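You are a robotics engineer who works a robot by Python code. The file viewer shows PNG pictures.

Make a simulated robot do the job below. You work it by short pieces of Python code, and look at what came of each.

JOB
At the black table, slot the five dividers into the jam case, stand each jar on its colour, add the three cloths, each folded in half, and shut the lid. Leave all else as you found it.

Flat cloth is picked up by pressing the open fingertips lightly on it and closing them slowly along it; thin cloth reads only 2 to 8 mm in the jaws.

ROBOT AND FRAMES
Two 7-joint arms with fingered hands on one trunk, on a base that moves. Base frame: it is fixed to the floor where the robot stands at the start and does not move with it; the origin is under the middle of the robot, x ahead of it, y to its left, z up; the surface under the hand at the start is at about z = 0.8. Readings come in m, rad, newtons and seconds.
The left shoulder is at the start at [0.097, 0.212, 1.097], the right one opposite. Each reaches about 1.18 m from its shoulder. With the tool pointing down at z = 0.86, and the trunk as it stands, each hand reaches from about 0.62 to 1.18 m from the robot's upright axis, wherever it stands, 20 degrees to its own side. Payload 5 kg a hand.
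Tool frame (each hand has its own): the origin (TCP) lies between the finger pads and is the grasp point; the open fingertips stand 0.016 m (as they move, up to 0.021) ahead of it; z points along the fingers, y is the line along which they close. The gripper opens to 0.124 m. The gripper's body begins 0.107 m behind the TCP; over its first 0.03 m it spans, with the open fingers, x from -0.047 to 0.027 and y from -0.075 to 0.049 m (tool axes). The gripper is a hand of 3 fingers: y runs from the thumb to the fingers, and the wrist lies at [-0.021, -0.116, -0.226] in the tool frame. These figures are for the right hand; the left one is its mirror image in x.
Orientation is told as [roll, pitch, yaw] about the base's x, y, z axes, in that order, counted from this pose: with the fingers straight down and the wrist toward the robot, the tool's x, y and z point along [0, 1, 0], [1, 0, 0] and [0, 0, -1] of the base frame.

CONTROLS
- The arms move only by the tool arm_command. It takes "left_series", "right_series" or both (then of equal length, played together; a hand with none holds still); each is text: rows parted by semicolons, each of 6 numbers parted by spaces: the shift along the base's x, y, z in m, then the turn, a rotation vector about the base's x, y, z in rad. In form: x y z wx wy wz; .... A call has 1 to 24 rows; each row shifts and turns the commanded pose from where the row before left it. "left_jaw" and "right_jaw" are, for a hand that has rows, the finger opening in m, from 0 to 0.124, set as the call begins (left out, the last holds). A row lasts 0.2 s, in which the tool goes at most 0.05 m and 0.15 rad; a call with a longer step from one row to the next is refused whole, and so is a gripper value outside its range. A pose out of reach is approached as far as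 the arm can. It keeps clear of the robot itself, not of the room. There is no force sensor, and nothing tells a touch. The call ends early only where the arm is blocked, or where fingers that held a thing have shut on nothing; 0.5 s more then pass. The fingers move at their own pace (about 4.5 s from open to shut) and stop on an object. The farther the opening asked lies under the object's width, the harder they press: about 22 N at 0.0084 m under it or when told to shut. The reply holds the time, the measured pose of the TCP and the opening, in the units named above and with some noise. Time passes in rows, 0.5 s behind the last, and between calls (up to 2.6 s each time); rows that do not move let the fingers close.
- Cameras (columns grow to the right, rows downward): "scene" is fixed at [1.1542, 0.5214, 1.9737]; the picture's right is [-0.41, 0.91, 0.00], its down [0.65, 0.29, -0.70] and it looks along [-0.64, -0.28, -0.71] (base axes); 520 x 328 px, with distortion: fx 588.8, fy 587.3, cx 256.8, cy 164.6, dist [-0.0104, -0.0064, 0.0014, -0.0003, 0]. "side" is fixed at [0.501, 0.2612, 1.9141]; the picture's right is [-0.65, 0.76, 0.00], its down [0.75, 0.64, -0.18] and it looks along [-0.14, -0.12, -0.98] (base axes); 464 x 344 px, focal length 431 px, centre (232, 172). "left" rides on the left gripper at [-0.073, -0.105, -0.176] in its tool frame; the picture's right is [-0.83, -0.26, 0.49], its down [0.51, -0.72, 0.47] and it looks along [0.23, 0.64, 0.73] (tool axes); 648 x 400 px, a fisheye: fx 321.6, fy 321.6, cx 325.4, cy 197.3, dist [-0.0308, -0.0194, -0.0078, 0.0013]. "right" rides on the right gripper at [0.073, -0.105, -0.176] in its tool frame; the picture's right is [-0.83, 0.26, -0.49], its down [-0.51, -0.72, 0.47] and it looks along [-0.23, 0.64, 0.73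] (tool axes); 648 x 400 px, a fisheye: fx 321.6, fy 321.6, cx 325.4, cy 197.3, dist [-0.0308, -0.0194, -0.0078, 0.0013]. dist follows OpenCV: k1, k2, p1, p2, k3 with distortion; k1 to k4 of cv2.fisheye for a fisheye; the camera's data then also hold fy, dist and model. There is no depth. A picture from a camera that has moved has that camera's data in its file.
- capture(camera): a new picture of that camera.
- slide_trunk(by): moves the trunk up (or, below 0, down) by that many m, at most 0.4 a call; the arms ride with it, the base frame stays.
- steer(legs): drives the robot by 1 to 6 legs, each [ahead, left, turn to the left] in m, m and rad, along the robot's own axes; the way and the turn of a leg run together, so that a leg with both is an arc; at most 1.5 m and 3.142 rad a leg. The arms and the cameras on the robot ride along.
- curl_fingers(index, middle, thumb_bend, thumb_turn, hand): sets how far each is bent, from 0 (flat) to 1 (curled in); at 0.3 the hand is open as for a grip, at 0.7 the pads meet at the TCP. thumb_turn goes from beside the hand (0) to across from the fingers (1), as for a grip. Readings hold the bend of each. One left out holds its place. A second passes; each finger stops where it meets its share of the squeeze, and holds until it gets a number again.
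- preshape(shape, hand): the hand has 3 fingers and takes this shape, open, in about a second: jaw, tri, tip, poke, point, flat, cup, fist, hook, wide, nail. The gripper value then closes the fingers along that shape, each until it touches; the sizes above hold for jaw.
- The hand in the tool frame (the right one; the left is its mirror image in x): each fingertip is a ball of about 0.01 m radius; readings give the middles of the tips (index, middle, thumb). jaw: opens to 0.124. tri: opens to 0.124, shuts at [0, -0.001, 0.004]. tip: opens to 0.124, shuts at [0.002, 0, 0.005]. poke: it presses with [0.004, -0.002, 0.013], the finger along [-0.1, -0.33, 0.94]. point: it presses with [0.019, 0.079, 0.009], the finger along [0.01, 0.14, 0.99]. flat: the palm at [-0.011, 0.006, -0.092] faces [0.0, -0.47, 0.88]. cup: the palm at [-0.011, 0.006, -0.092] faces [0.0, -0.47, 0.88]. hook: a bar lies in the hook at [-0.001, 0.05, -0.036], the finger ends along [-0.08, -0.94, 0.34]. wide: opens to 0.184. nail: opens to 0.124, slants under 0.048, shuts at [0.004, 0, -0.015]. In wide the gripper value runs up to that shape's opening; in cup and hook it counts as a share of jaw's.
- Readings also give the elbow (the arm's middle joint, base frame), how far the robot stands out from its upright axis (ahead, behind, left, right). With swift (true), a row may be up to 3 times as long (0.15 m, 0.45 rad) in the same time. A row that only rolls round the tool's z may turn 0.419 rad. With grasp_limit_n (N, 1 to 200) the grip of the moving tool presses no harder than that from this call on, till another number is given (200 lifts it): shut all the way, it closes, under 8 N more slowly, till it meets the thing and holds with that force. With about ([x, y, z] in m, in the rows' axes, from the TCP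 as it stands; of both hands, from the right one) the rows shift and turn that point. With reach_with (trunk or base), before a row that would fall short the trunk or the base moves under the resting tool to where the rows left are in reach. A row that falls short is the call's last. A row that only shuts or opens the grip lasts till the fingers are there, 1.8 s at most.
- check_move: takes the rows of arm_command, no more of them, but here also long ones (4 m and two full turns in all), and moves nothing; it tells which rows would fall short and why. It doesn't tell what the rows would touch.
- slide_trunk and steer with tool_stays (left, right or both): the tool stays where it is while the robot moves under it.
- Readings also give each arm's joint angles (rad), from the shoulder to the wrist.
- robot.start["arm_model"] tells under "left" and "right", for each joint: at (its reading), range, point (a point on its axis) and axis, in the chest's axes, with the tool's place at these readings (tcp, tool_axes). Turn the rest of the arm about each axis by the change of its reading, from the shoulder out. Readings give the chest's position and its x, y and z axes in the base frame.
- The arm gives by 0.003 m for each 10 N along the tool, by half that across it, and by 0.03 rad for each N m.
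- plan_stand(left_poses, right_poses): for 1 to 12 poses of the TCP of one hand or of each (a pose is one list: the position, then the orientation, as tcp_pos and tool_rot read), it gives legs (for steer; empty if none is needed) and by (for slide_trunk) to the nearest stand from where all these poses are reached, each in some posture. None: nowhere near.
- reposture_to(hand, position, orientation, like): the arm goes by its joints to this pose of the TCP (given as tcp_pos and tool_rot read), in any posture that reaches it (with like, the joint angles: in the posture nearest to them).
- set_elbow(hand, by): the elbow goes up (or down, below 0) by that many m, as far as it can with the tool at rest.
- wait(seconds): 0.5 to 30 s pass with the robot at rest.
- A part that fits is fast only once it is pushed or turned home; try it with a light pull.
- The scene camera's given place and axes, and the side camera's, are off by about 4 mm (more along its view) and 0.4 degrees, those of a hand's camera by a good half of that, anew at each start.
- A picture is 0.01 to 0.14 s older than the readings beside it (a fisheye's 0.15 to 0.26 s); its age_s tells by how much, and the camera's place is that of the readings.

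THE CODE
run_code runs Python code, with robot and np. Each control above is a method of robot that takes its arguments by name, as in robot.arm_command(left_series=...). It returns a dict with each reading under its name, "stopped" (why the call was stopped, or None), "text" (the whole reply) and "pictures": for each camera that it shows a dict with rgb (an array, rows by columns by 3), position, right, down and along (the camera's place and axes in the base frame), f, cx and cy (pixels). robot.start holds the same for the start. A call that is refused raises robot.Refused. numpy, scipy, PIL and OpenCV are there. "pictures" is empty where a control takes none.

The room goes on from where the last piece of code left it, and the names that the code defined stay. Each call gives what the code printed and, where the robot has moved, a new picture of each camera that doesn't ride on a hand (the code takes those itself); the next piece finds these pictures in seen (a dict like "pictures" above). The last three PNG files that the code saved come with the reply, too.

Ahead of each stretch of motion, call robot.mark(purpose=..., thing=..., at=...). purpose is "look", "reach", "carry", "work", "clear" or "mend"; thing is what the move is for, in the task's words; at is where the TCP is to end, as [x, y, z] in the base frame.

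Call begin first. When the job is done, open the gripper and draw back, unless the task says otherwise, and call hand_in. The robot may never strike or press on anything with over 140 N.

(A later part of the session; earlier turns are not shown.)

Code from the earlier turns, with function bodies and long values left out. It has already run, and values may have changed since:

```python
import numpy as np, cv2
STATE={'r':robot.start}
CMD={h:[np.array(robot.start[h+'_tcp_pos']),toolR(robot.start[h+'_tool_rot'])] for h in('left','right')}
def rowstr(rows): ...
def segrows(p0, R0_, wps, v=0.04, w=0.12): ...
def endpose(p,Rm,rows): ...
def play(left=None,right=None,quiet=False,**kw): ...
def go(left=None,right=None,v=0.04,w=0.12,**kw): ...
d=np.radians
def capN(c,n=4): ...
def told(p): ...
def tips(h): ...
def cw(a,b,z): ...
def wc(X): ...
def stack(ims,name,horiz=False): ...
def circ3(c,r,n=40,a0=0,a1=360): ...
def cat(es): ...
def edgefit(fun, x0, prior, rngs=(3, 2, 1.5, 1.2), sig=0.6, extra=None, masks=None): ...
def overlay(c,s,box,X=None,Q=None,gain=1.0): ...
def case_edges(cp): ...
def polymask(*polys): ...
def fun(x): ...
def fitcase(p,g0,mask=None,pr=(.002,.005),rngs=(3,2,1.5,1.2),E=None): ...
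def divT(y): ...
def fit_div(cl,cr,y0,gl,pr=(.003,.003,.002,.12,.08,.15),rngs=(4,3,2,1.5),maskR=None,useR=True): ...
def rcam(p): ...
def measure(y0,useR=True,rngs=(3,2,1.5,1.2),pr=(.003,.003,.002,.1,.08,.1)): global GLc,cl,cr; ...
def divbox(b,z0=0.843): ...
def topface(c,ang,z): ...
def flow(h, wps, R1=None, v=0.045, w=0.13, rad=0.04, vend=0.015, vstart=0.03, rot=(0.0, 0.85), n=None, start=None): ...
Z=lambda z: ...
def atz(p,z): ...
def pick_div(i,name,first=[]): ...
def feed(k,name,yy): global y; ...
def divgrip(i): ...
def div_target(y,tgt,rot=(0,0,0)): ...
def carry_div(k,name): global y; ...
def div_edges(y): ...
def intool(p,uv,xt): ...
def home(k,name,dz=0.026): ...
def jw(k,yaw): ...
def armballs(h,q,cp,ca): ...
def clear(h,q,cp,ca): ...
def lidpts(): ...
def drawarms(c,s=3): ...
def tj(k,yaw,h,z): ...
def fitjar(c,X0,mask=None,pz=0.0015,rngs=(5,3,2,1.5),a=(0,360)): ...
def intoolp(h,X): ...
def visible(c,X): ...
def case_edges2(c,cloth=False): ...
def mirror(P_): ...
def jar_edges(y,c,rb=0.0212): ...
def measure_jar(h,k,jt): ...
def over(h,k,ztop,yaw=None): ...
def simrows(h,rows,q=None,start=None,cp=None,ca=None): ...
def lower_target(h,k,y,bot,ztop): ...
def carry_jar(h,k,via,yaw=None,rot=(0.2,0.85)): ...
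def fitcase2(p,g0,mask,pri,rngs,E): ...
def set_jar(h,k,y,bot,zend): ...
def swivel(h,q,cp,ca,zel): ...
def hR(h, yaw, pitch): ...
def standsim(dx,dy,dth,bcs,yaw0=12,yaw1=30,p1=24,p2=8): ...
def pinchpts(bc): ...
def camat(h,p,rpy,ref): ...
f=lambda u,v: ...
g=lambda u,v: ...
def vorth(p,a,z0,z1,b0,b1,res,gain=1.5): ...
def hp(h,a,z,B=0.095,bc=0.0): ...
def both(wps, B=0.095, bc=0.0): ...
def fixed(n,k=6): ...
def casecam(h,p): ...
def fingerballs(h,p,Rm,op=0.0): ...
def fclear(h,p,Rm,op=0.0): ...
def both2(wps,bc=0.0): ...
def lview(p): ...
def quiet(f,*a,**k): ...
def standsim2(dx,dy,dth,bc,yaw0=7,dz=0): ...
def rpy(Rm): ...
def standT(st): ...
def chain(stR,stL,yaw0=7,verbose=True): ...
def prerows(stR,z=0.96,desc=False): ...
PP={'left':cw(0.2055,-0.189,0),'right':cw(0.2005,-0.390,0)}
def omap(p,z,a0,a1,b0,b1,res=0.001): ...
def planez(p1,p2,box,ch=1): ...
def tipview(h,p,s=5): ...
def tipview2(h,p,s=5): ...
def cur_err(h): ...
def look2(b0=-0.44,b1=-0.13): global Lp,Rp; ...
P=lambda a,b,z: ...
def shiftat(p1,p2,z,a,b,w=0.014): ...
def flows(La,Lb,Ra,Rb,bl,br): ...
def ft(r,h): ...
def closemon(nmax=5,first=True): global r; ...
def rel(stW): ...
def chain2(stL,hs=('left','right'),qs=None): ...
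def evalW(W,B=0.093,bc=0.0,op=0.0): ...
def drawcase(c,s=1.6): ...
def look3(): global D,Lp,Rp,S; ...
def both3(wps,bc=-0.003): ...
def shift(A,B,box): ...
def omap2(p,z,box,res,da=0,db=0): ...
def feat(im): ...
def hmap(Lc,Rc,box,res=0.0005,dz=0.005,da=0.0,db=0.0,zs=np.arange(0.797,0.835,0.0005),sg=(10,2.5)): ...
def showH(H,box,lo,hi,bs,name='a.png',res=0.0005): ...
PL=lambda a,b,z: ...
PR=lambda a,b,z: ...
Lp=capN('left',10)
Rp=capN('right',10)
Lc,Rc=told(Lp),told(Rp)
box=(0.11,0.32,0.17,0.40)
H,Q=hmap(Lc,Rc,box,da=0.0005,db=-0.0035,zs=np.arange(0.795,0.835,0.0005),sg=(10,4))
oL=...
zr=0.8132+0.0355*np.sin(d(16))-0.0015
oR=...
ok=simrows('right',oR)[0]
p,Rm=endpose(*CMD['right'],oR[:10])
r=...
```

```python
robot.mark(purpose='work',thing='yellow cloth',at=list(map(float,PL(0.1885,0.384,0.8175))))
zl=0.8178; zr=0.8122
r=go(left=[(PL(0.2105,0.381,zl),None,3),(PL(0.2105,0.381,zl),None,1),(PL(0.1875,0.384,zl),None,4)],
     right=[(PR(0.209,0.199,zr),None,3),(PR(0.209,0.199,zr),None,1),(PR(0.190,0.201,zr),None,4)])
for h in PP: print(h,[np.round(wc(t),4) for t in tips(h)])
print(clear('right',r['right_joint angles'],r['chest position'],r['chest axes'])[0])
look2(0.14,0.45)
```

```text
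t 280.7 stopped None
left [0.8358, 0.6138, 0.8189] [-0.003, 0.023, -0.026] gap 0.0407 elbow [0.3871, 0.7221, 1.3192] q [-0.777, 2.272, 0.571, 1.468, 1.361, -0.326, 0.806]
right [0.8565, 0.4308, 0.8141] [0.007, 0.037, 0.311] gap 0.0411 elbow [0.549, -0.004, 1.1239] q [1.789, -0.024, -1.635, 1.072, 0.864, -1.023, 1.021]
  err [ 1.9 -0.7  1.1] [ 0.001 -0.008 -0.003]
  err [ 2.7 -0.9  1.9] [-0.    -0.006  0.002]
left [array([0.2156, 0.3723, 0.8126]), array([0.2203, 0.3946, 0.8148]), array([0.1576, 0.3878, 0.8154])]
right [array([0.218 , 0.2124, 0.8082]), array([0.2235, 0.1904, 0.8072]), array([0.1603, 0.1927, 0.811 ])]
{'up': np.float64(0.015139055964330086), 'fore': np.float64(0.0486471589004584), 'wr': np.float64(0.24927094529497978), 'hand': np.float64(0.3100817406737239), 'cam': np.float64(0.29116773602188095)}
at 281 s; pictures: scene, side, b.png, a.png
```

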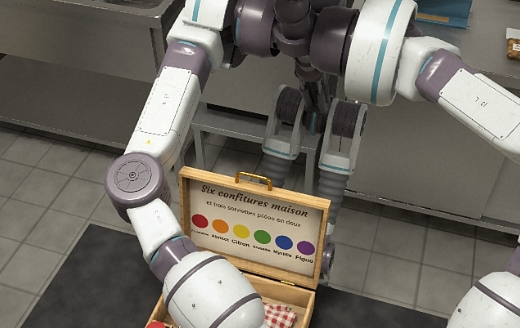

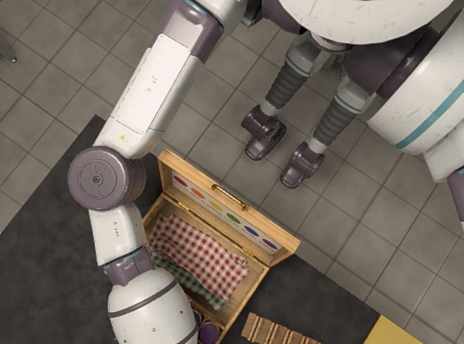

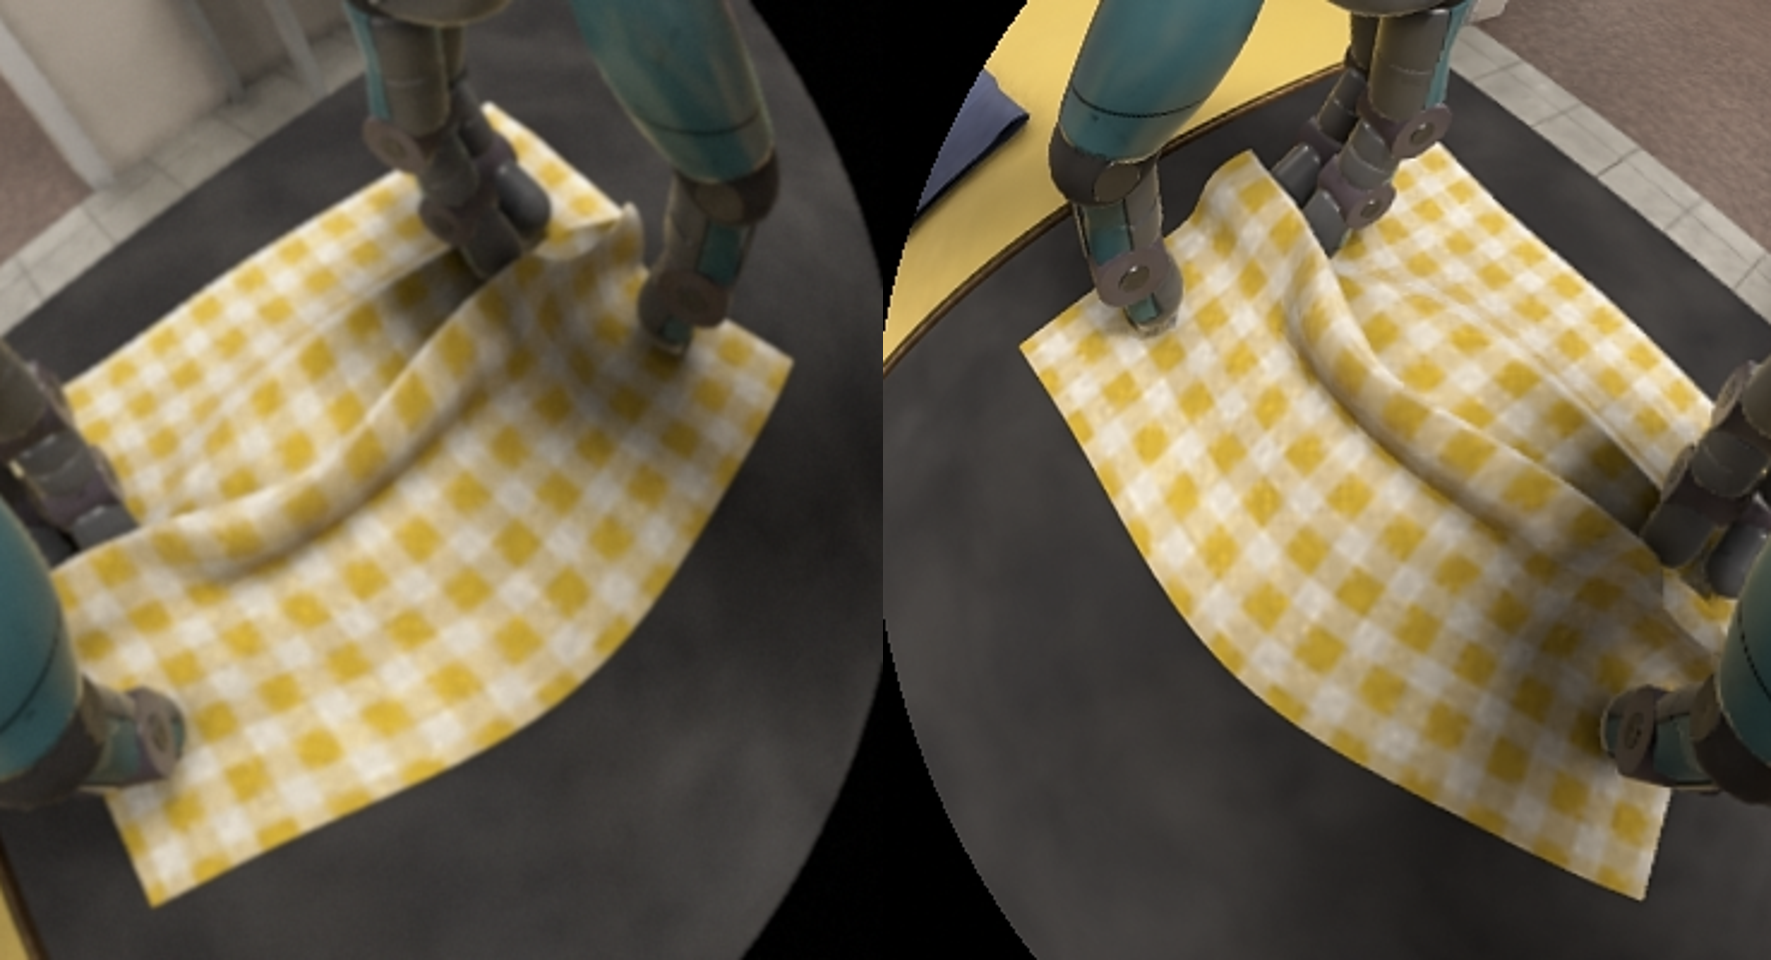

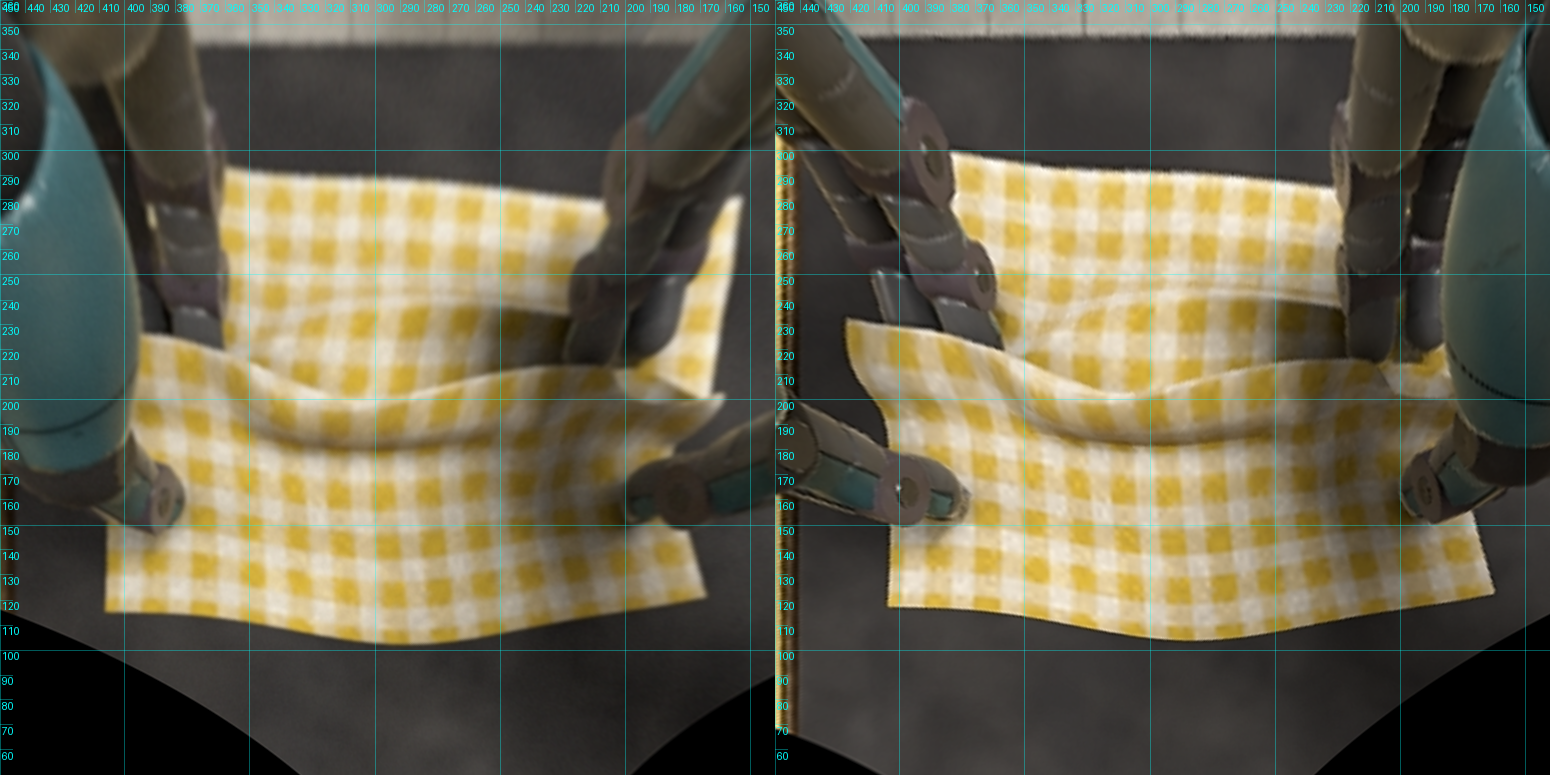

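```python
robot.mark(purpose='work',thing='yellow cloth',at=list(map(float,PL(0.2025,0.383,0.8192))))
r=go(left=[(PL(0.189,0.384,0.8203),hR('left',7,0.2),1),(PL(0.191,0.384,0.8192),hR('left',7,-0.1),1),(PL(0.2025,0.383,0.8192),None,6),(PL(0.2025,0.383,0.8192),None,4)],
     right=[(PR(0.1915,0.201,0.8155),hR('right',12,1.0),1),(PR(0.193,0.201,0.8143),hR('right',12,0.7),1),(PR(0.2003,0.200,0.8143),None,6),(PR(0.2003,0.200,0.8143),None,4)],left_jaw=0.0,right_jaw=0.0,grasp_limit_n=14)
for h in PP: print(h,ft(r,h).tolist(),[np.round(wc(t),4) for t in tips(h)])
print(clear('right',r['right_joint angles'],r['chest position'],r['chest axes'])[0])
look2(0.14,0.45)
```

```text
t 283.6 stopped None
left [0.8488, 0.614, 0.8196] [-0.002, 0.0, -0.026] gap 0.0 elbow [0.394, 0.7169, 1.317] q [-0.791, 2.288, 0.576, 1.442, 1.34, -0.305, 0.829]
right [0.8645, 0.431, 0.8141] [0.007, 0.015, 0.311] gap 0.0037 elbow [0.5479, -0.0029, 1.122] q [1.785, -0.026, -1.632, 1.058, 0.843, -1.004, 1.021]
  err [-0.2 -1.   0.4] [-0.002  0.002 -0.003]
  err [ 0.4 -0.7 -0.2] [0.003 0.004 0.002]
left [[-0.0087, 0.0028, 0.0046], [0.015, 0.0046, 0.0038], [0.0014, -0.0135, 0.0045]] [array([0.2032, 0.3731, 0.815 ]), array([0.208 , 0.3964, 0.8158]), array([0.1883, 0.3851, 0.8151])]
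right [[0.0084, 0.0058, 0.0057], [-0.015, 0.0234, 0.0027], [-0.0022, -0.0108, 0.0034]] [array([0.2028, 0.2079, 0.8084]), array([0.225 , 0.1887, 0.8109]), array([0.1888, 0.194 , 0.8108])]
{'up': np.float64(0.013498401041379823), 'fore': np.float64(0.047361760022608126), 'wr': np.float64(0.25253409763044726), 'hand': np.float64(0.3146501574954061), 'cam': np.float64(0.294519520481192)}
at 284 s; pictures: scene, side, b.png, a.png
```

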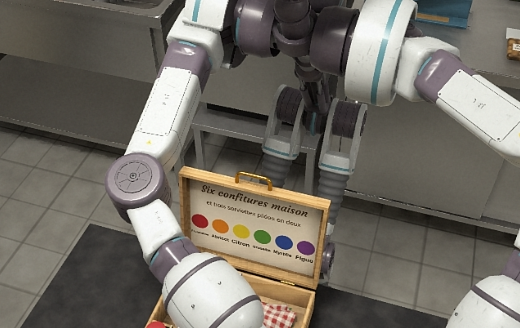

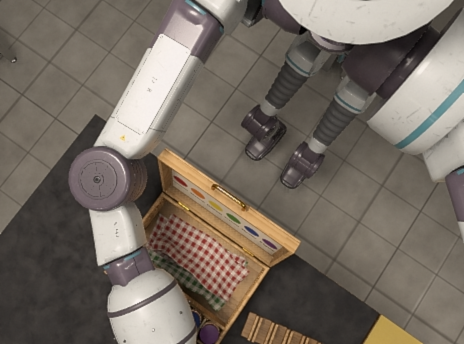

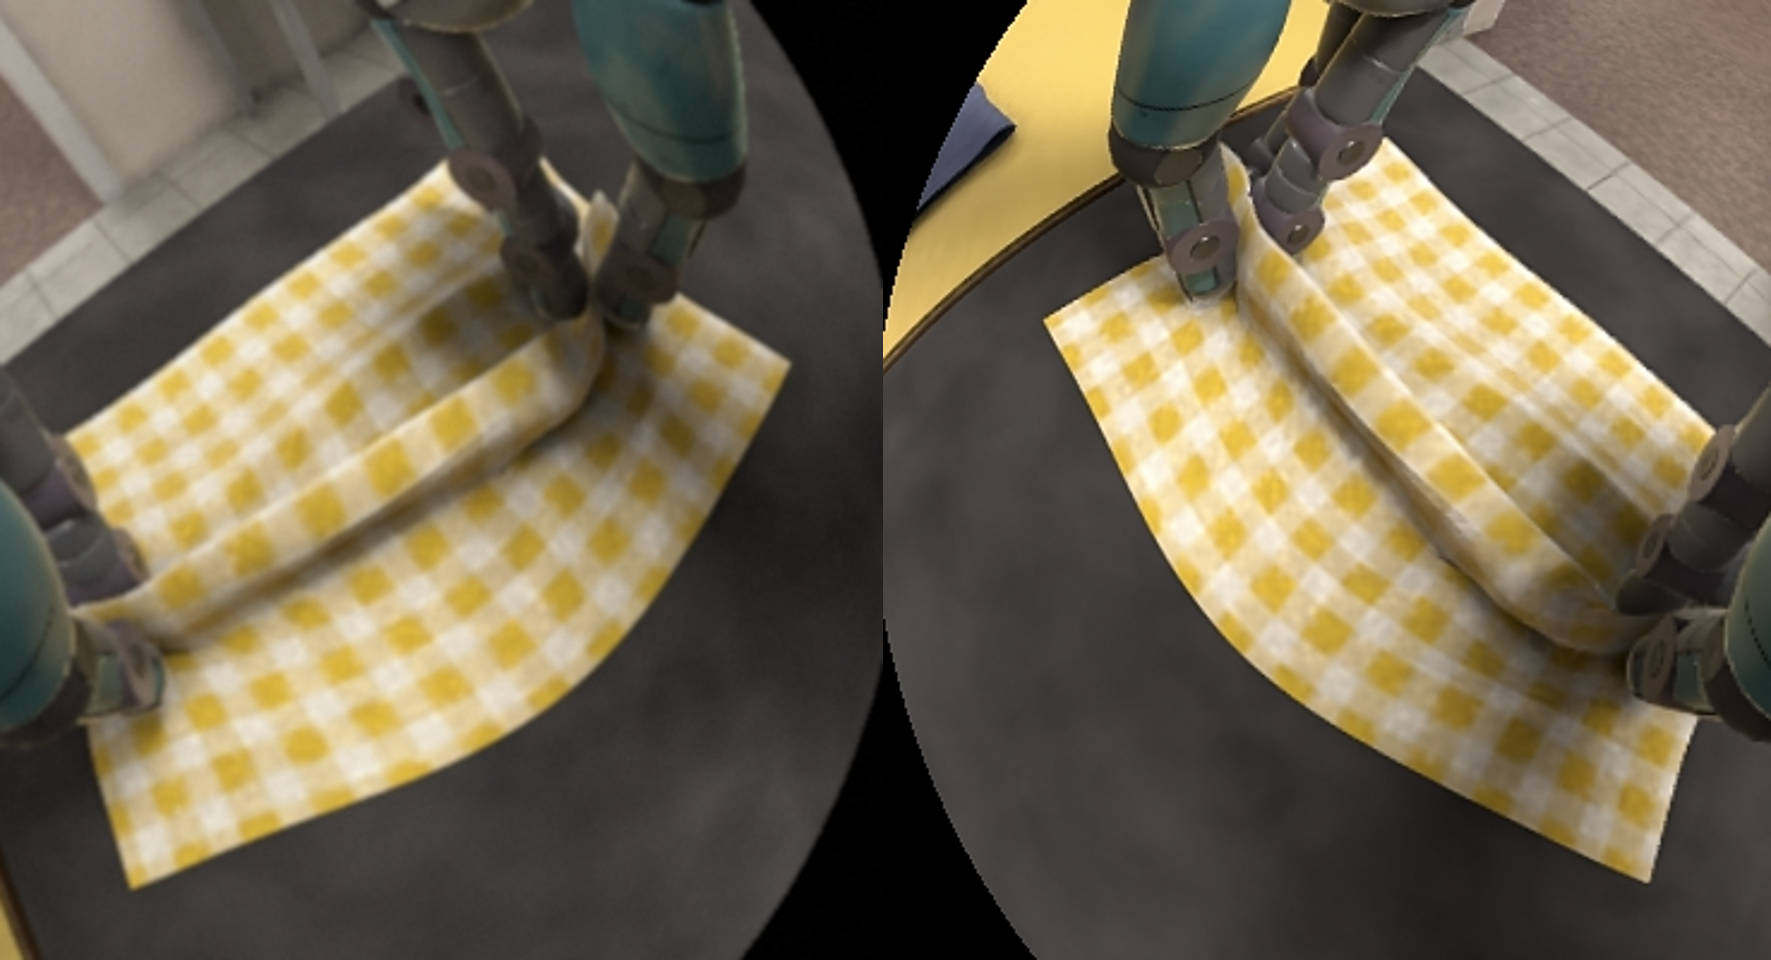

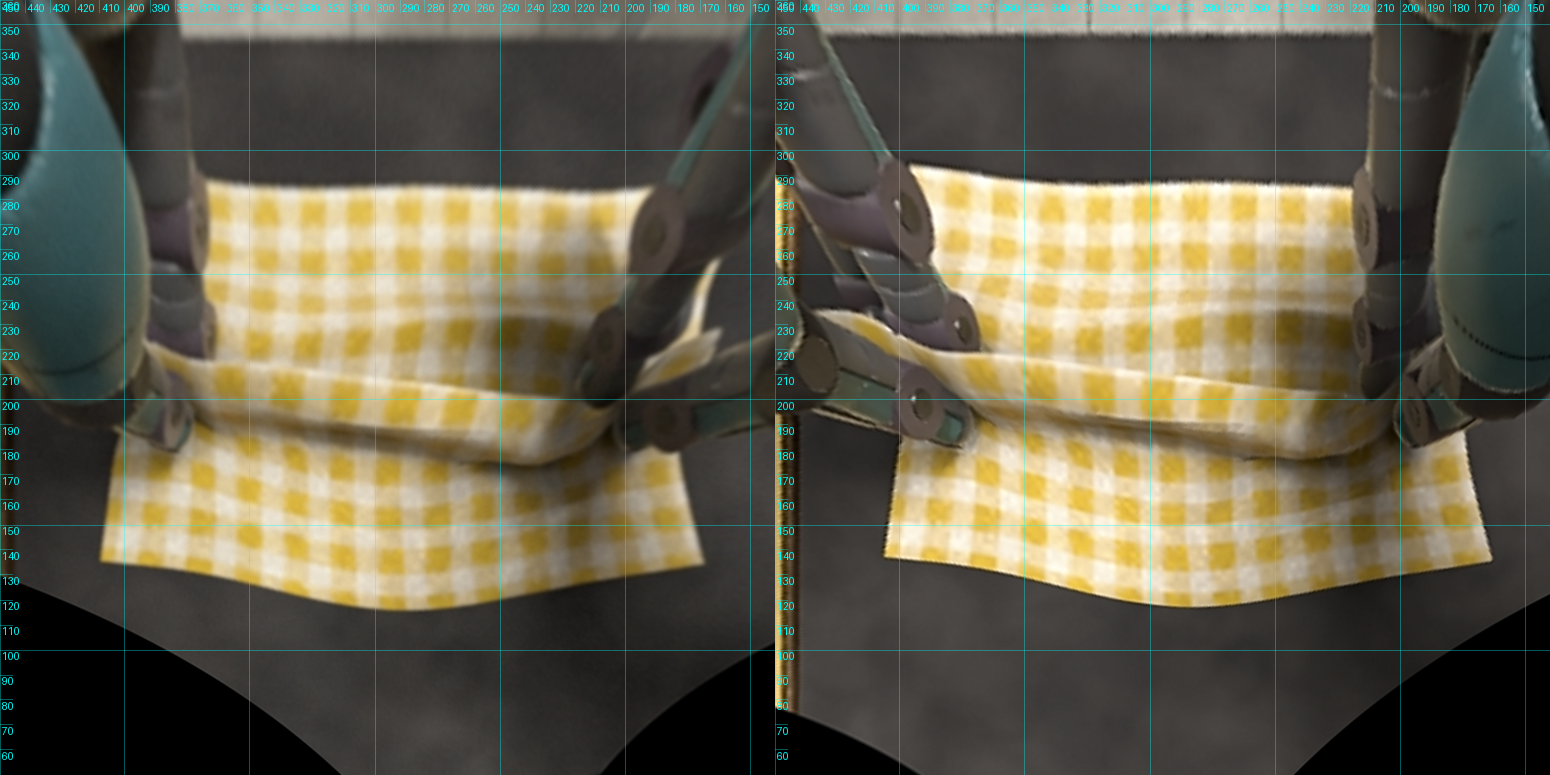

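```python
robot.mark(purpose='work',thing='yellow cloth (fold)',at=list(map(float,PL(0.2,0.383,0.87))))
r=go(left=[(PL(0.2025,0.383,0.83),None,2),(PL(0.201,0.383,0.87),None,2)],right=[(PR(0.2003,0.200,0.825),None,2),(PR(0.2,0.199,0.865),None,2)])
for h in PP: print(h,ft(r,h).tolist())
print(clear('right',r['right_joint angles'],r['chest position'],r['chest axes'])[0])
look2(0.14,0.45)
```

```text
t 285.7 stopped None
left [0.8481, 0.6141, 0.8697] [-0.002, 0.0, -0.026] gap 0.0 elbow [0.376, 0.7249, 1.3429] q [-0.691, 2.262, 0.565, 1.491, 1.428, -0.365, 0.742]
right [0.8646, 0.43, 0.865] [0.007, 0.015, 0.311] gap 0.003 elbow [0.5558, -0.013, 1.149] q [1.843, -0.003, -1.607, 1.119, 0.885, -1.063, 1.019]
  err [ 0.6 -0.8 -0.3] [-0.002  0.002 -0.003]
  err [ 0.7 -0.7  0. ] [0.003 0.004 0.002]
left [[-0.0092, 0.0034, 0.0051], [0.0141, 0.0034, 0.0042], [0.0004, -0.0127, 0.0049]]
right [[0.0096, 0.0071, 0.0057], [-0.0151, 0.0223, 0.0028], [-0.0031, -0.0104, 0.0041]]
{'up': np.float64(0.03691558613670255), 'fore': np.float64(0.06696974165013726), 'wr': np.float64(0.26188915937456014), 'hand': np.float64(0.3238669319175561), 'cam': np.float64(0.30330180820870356)}
at 286 s; pictures: scene, side, b.png, a.png
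```

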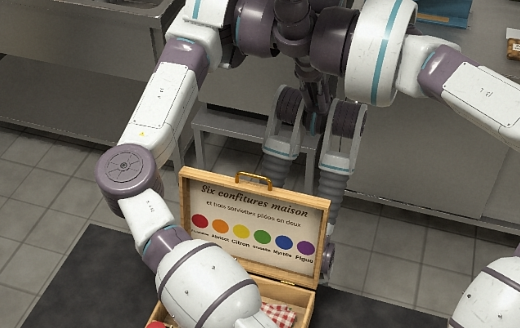

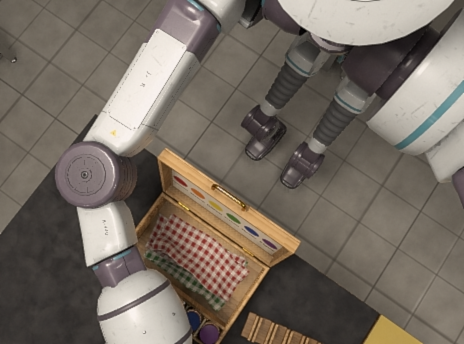

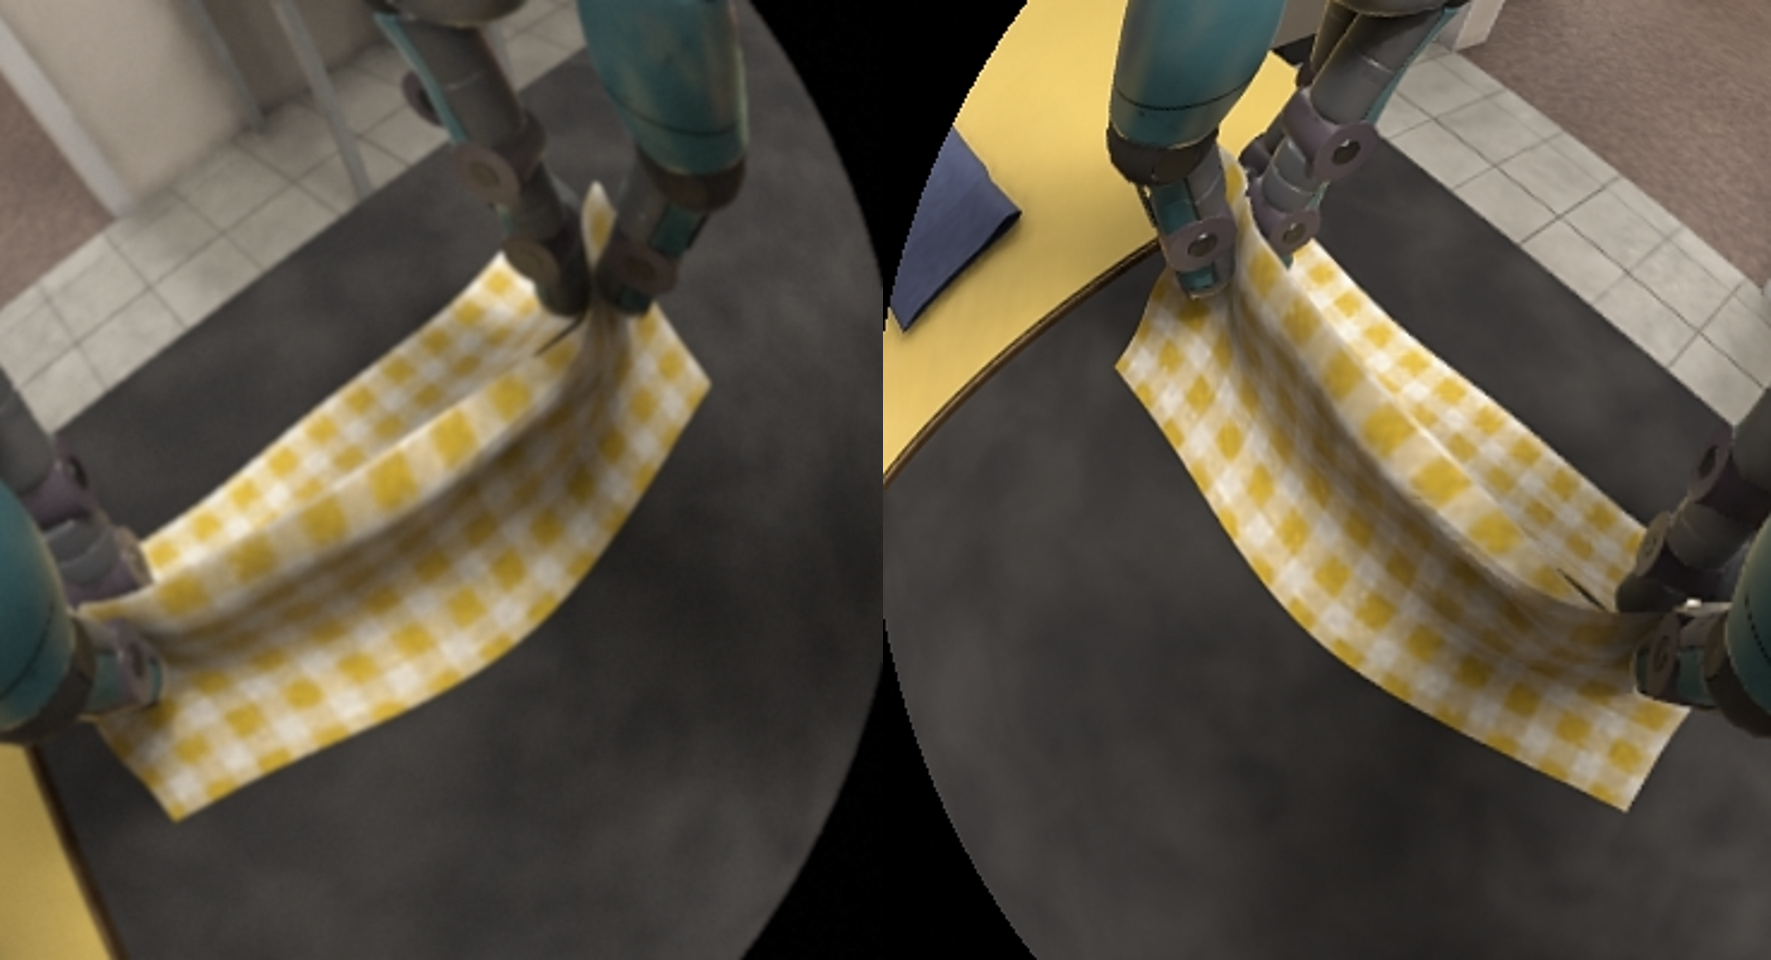

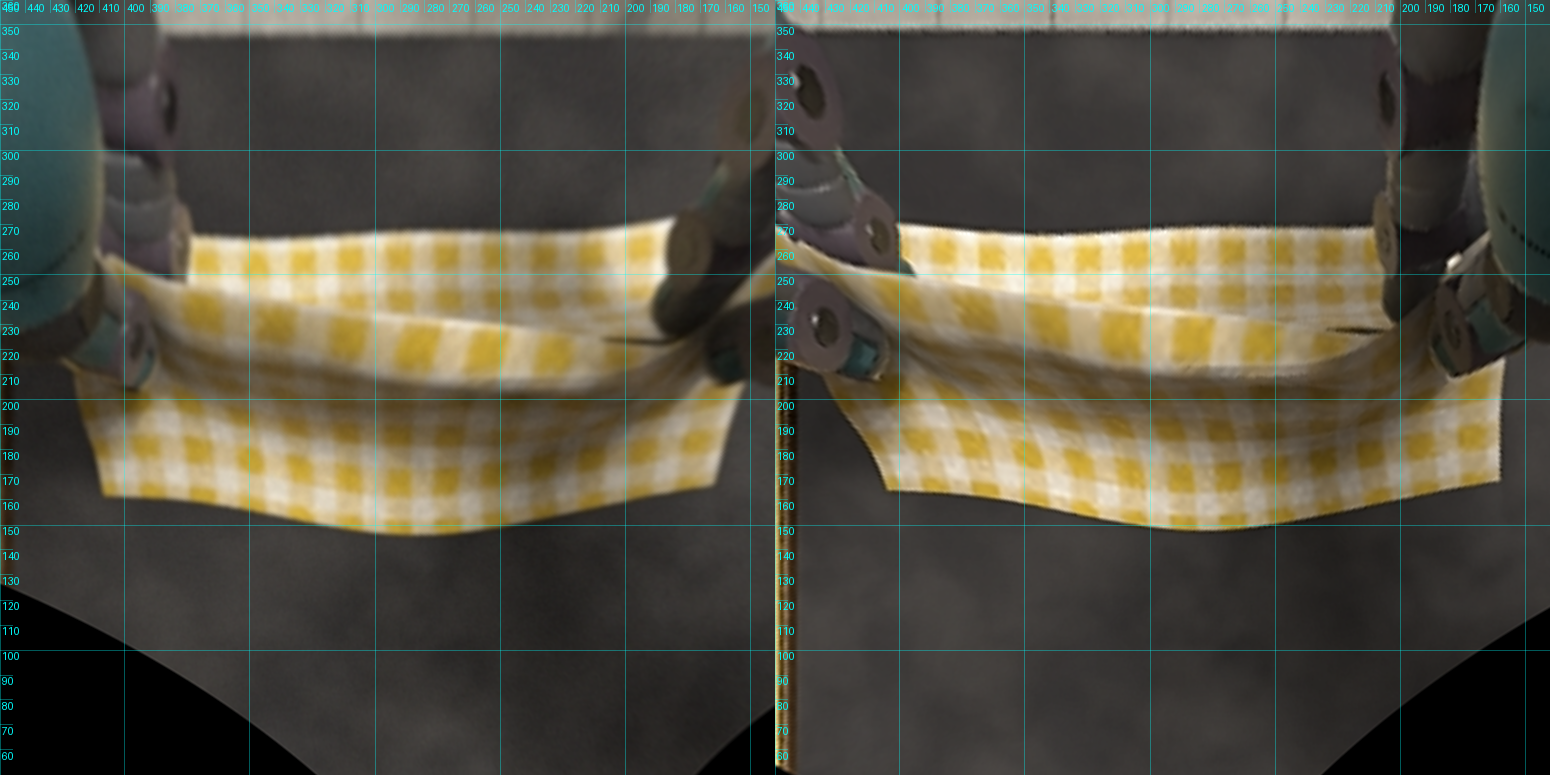

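```python
r=STATE['r']; Bq=0.092
def hq(h,a,z,bc,B=Bq): return hp(h,a,z,B,bc)
carry={h:segrows(*CMD[h],[(hq(h,0.195,0.935,0.285),None,2),(hq(h,0.17,1.0,0.22),hR(h,12,1),3),(hq(h,0.10,1.04,0.08),hR(h,14,5),4),(hq(h,0.0,1.045,0.01),hR(h,20,13),4),(hq(h,-0.07,1.04,0),hR(h,22,19),2),(hq(h,-0.12,1.015,0),hR(h,22,25),2),(hq(h,-0.152,0.975,0),hR(h,22,30),2),(hq(h,-0.165,0.947,0),hR(h,22,33),2)]) for h in('left','right')}
WY=[(-0.163,0.93,22,33,2),(-0.160,0.915,22,33,2),(-0.159,0.897,22,33,2),(-0.147,0.885,22,29,2),(-0.130,0.872,23,24,2),(-0.113,0.864,24,18,2),(-0.103,0.862,25,15,2)]
for h in carry:
    print(np.linalg.norm(np.array(carry[h])[:,:3],axis=1).max())
    _,q=simrows(h,carry[h][:9]); st=endpose(*CMD[h],carry[h][:9]); _,q=simrows(h,carry[h][9:],q,st); st=endpose(*CMD[h],carry[h])
    simrows(h,segrows(*st,[(hq(h,a,z,0),hR(h,yw,pt),n) for a,z,yw,pt,n in WY]),q,st)
print([fclear('left',cw(a,Bq,z),hR('left',yw,pt),0.02) for a,z,yw,pt,n in WY])
print(robot.check_move(left_series=rowstr(carry['left']),right_series=rowstr(carry['right']))['text'])
```

```text
0.040388736053508775
left 9 rows e0.000 elb [0.36 0.68 1.46] q [-0.37  2.38  0.64  1.88  1.51 -0.67  0.92] up 0.274 fore 0.268 wr 0.247 hand 0.280 cam 0.253
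left 12 rows e0.000 elb [0.38 0.68 1.44] q [-0.44  2.38  0.64  2.24  1.76 -0.73  0.94] up 0.279 fore 0.103 wr 0.080 hand 0.034 cam 0.080
left 14 rows e0.000 elb [0.41 0.68 1.39] q [-0.61  2.4   0.61  2.22  1.01 -0.61  1.37] up 0.262 fore 0.059 wr 0.035 hand 0.031 cam 0.038
0.04038873605350879
right 9 rows e0.000 elb [ 0.53 -0.25  1.24] q [ 2.02  0.5  -1.48  1.72  1.13 -1.29  0.95] up 0.053 fore 0.081 wr 0.240 hand 0.277 cam 0.252
right 12 rows e0.000 elb [ 0.45 -0.38  1.19] q [ 1.87  0.81 -1.5   2.14  1.48 -1.36  0.93] up 0.225 fore 0.096 wr 0.081 hand 0.035 cam 0.078
right 14 rows e0.000 elb [ 0.43 -0.38  1.15] q [ 1.76  0.82 -1.58  2.13  1.05 -1.14  0.9 ] up 0.265 fore 0.056 wr 0.036 hand 0.032 cam 0.039
[('wn', np.float64(0.0473)), ('wn', np.float64(0.0389)), ('wn', np.float64(0.023)), ('wn', np.float64(0.0198)), ('wn', np.float64(0.0308)), ('part', np.float64(0.0169)), ('part', np.float64(0.008))]
every row is in reach
left fingertips at the last pose, as now bent (base frame): [[0.51, 0.28, 0.945], [0.516, 0.303, 0.941], [0.5, 0.294, 0.951]]
right fingertips at the last pose, as now bent (base frame): [[0.532, 0.115, 0.938], [0.554, 0.101, 0.928], [0.525, 0.097, 0.945]]
at 288 s; pictures: scene, side
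```

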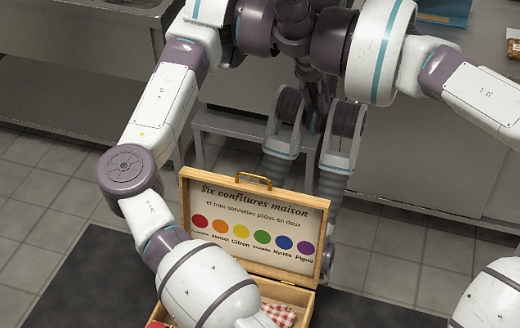

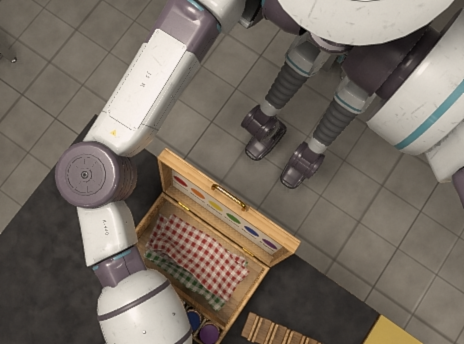

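```python
for h in carry: print(h,np.round(wc(CMD[h][0]),4),np.round(wc(endpose(*CMD[h],carry[h][:15])[0]),4))
if abs(CMD['left'][0][2]-0.87)<0.005:
    robot.mark(purpose='carry',thing='yellow cloth',at=list(map(float,hq('left',-0.105,0.862,0))))
    r=play(left=carry['left'][:15],right=carry['right'][:15])
    for h in PP: print(h,ft(r,h).tolist(),clear(h,r[h+'_joint angles'],r['chest position'],r['chest axes'])[0])
    look3()
```

```text
left [0.2003 0.3831 0.87  ] [-0.071  0.093  1.043]
right [0.1984 0.1982 0.865 ] [-0.069 -0.093  1.038]
t 291.9 stopped None
left [0.6056, 0.2974, 1.0436] [-0.128, 0.303, -0.305] gap 0.0 elbow [0.3459, 0.6891, 1.471] q [-0.339, 2.356, 0.742, 2.15, 1.698, -0.803, 0.918]
right [0.6264, 0.114, 1.0383] [0.131, 0.3, 0.503] gap 0.0022 elbow [0.459, -0.365, 1.235] q [2.002, 0.782, -1.438, 2.059, 1.422, -1.358, 0.867]
  err [-0.7 -1.9  0.6] [-0.001 -0.004 -0.001]
  err [-0.4 -0.4  0.3] [ 0.005 -0.005 -0.001]
left [[-0.0092, 0.0034, 0.0051], [0.0141, 0.0034, 0.0042], [0.0004, -0.0127, 0.0049]] {'up': np.float64(0.28967591948921917), 'fore': np.float64(0.19453067328400697), 'wr': np.float64(0.16634170051250993), 'hand': np.float64(0.12910125693713617), 'cam': np.float64(0.16366611534604147)}
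right [[0.0096, 0.0071, 0.0057], [-0.0151, 0.0223, 0.0028], [-0.0031, -0.009, 0.0036]] {'up': np.float64(0.27304112310903156), 'fore': np.float64(0.16889006932526868), 'wr': np.float64(0.16529476835236173), 'hand': np.float64(0.1310480911634108), 'cam': np.float64(0.16251350340746182)}
at 292 s; pictures: scene, side, a.png, b.png
```

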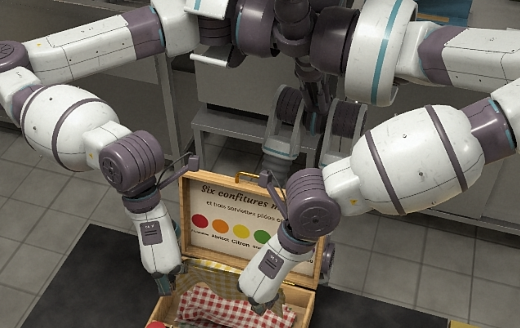

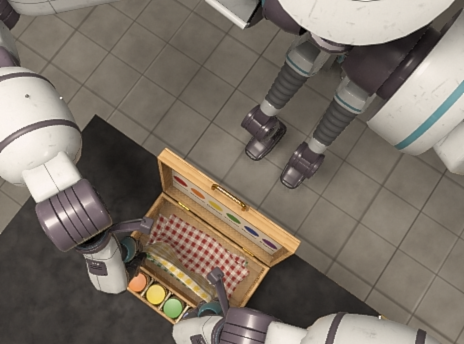

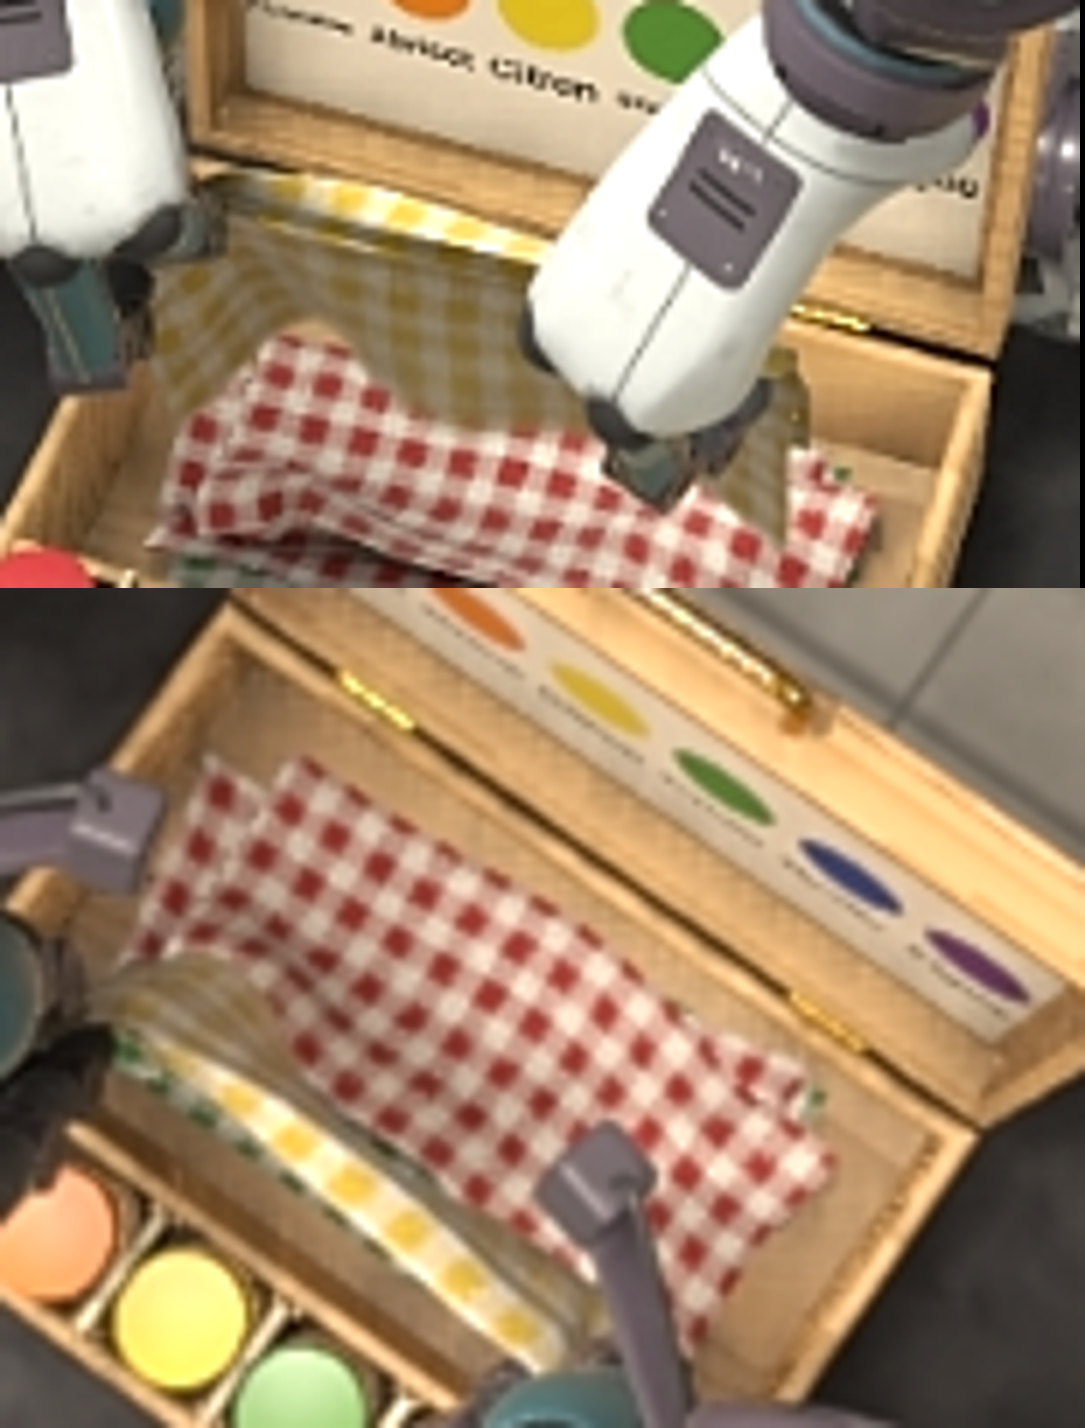

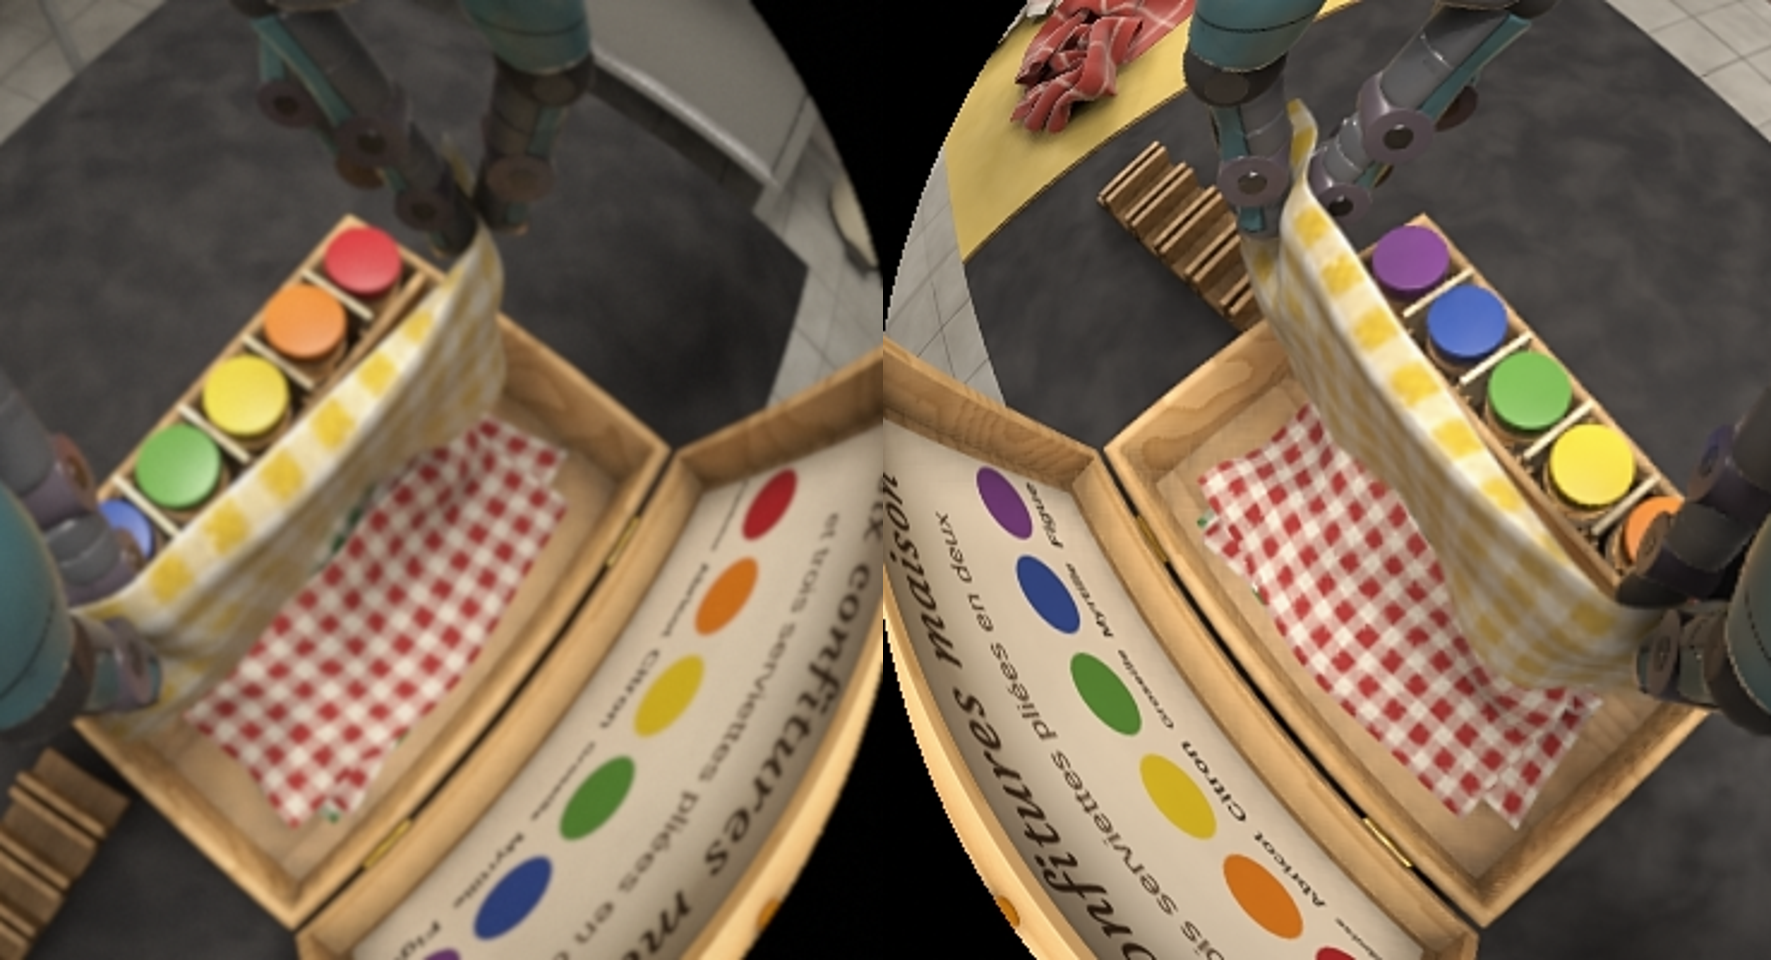

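```python
import inspect
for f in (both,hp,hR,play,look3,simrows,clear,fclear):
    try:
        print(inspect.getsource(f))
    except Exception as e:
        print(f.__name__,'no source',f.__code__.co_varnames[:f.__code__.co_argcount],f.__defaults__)
print(WY)
print(len(carry['left']),len(carry['right']))
print(CMD)
look3()
```

```text
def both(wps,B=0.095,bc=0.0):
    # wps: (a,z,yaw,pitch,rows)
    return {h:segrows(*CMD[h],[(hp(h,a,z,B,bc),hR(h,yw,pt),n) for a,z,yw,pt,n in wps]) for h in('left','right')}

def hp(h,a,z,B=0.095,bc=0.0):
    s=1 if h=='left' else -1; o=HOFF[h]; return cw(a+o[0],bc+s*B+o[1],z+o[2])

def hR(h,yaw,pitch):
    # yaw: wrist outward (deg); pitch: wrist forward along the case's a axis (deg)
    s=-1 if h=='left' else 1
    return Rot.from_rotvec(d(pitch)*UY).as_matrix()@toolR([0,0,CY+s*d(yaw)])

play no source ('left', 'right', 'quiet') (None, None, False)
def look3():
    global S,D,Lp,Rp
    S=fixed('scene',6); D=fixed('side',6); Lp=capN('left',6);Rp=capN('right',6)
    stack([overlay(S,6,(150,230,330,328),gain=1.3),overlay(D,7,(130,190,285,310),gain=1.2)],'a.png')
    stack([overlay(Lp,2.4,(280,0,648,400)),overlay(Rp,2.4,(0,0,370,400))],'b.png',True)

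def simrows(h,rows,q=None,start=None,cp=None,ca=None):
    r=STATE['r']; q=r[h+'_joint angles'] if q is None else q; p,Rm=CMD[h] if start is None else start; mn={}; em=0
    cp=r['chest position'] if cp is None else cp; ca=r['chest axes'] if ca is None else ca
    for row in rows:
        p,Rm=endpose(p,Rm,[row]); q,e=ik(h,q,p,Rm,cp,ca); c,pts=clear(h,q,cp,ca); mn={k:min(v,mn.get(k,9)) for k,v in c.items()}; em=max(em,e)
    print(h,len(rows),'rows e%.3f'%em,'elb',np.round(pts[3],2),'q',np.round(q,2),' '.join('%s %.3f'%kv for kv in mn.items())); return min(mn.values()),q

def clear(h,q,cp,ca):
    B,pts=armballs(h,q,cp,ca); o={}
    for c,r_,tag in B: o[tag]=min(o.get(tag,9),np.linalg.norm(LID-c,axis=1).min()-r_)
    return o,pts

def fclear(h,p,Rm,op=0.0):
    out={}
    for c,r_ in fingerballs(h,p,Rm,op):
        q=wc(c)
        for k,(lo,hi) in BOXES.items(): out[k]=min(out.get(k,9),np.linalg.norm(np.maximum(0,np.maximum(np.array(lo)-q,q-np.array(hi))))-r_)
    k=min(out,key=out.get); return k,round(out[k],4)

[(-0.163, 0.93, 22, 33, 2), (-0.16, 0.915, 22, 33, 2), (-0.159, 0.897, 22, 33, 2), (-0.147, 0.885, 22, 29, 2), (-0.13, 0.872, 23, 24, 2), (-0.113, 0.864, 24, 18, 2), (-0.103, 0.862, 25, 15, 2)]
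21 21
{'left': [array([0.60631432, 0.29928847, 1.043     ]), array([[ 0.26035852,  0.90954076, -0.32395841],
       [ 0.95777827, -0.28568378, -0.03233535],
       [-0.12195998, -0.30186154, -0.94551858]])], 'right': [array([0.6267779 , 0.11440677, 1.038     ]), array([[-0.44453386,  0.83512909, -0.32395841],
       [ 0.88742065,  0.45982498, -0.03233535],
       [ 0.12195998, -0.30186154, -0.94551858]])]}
at 295 s; pictures: a.png, b.png
```

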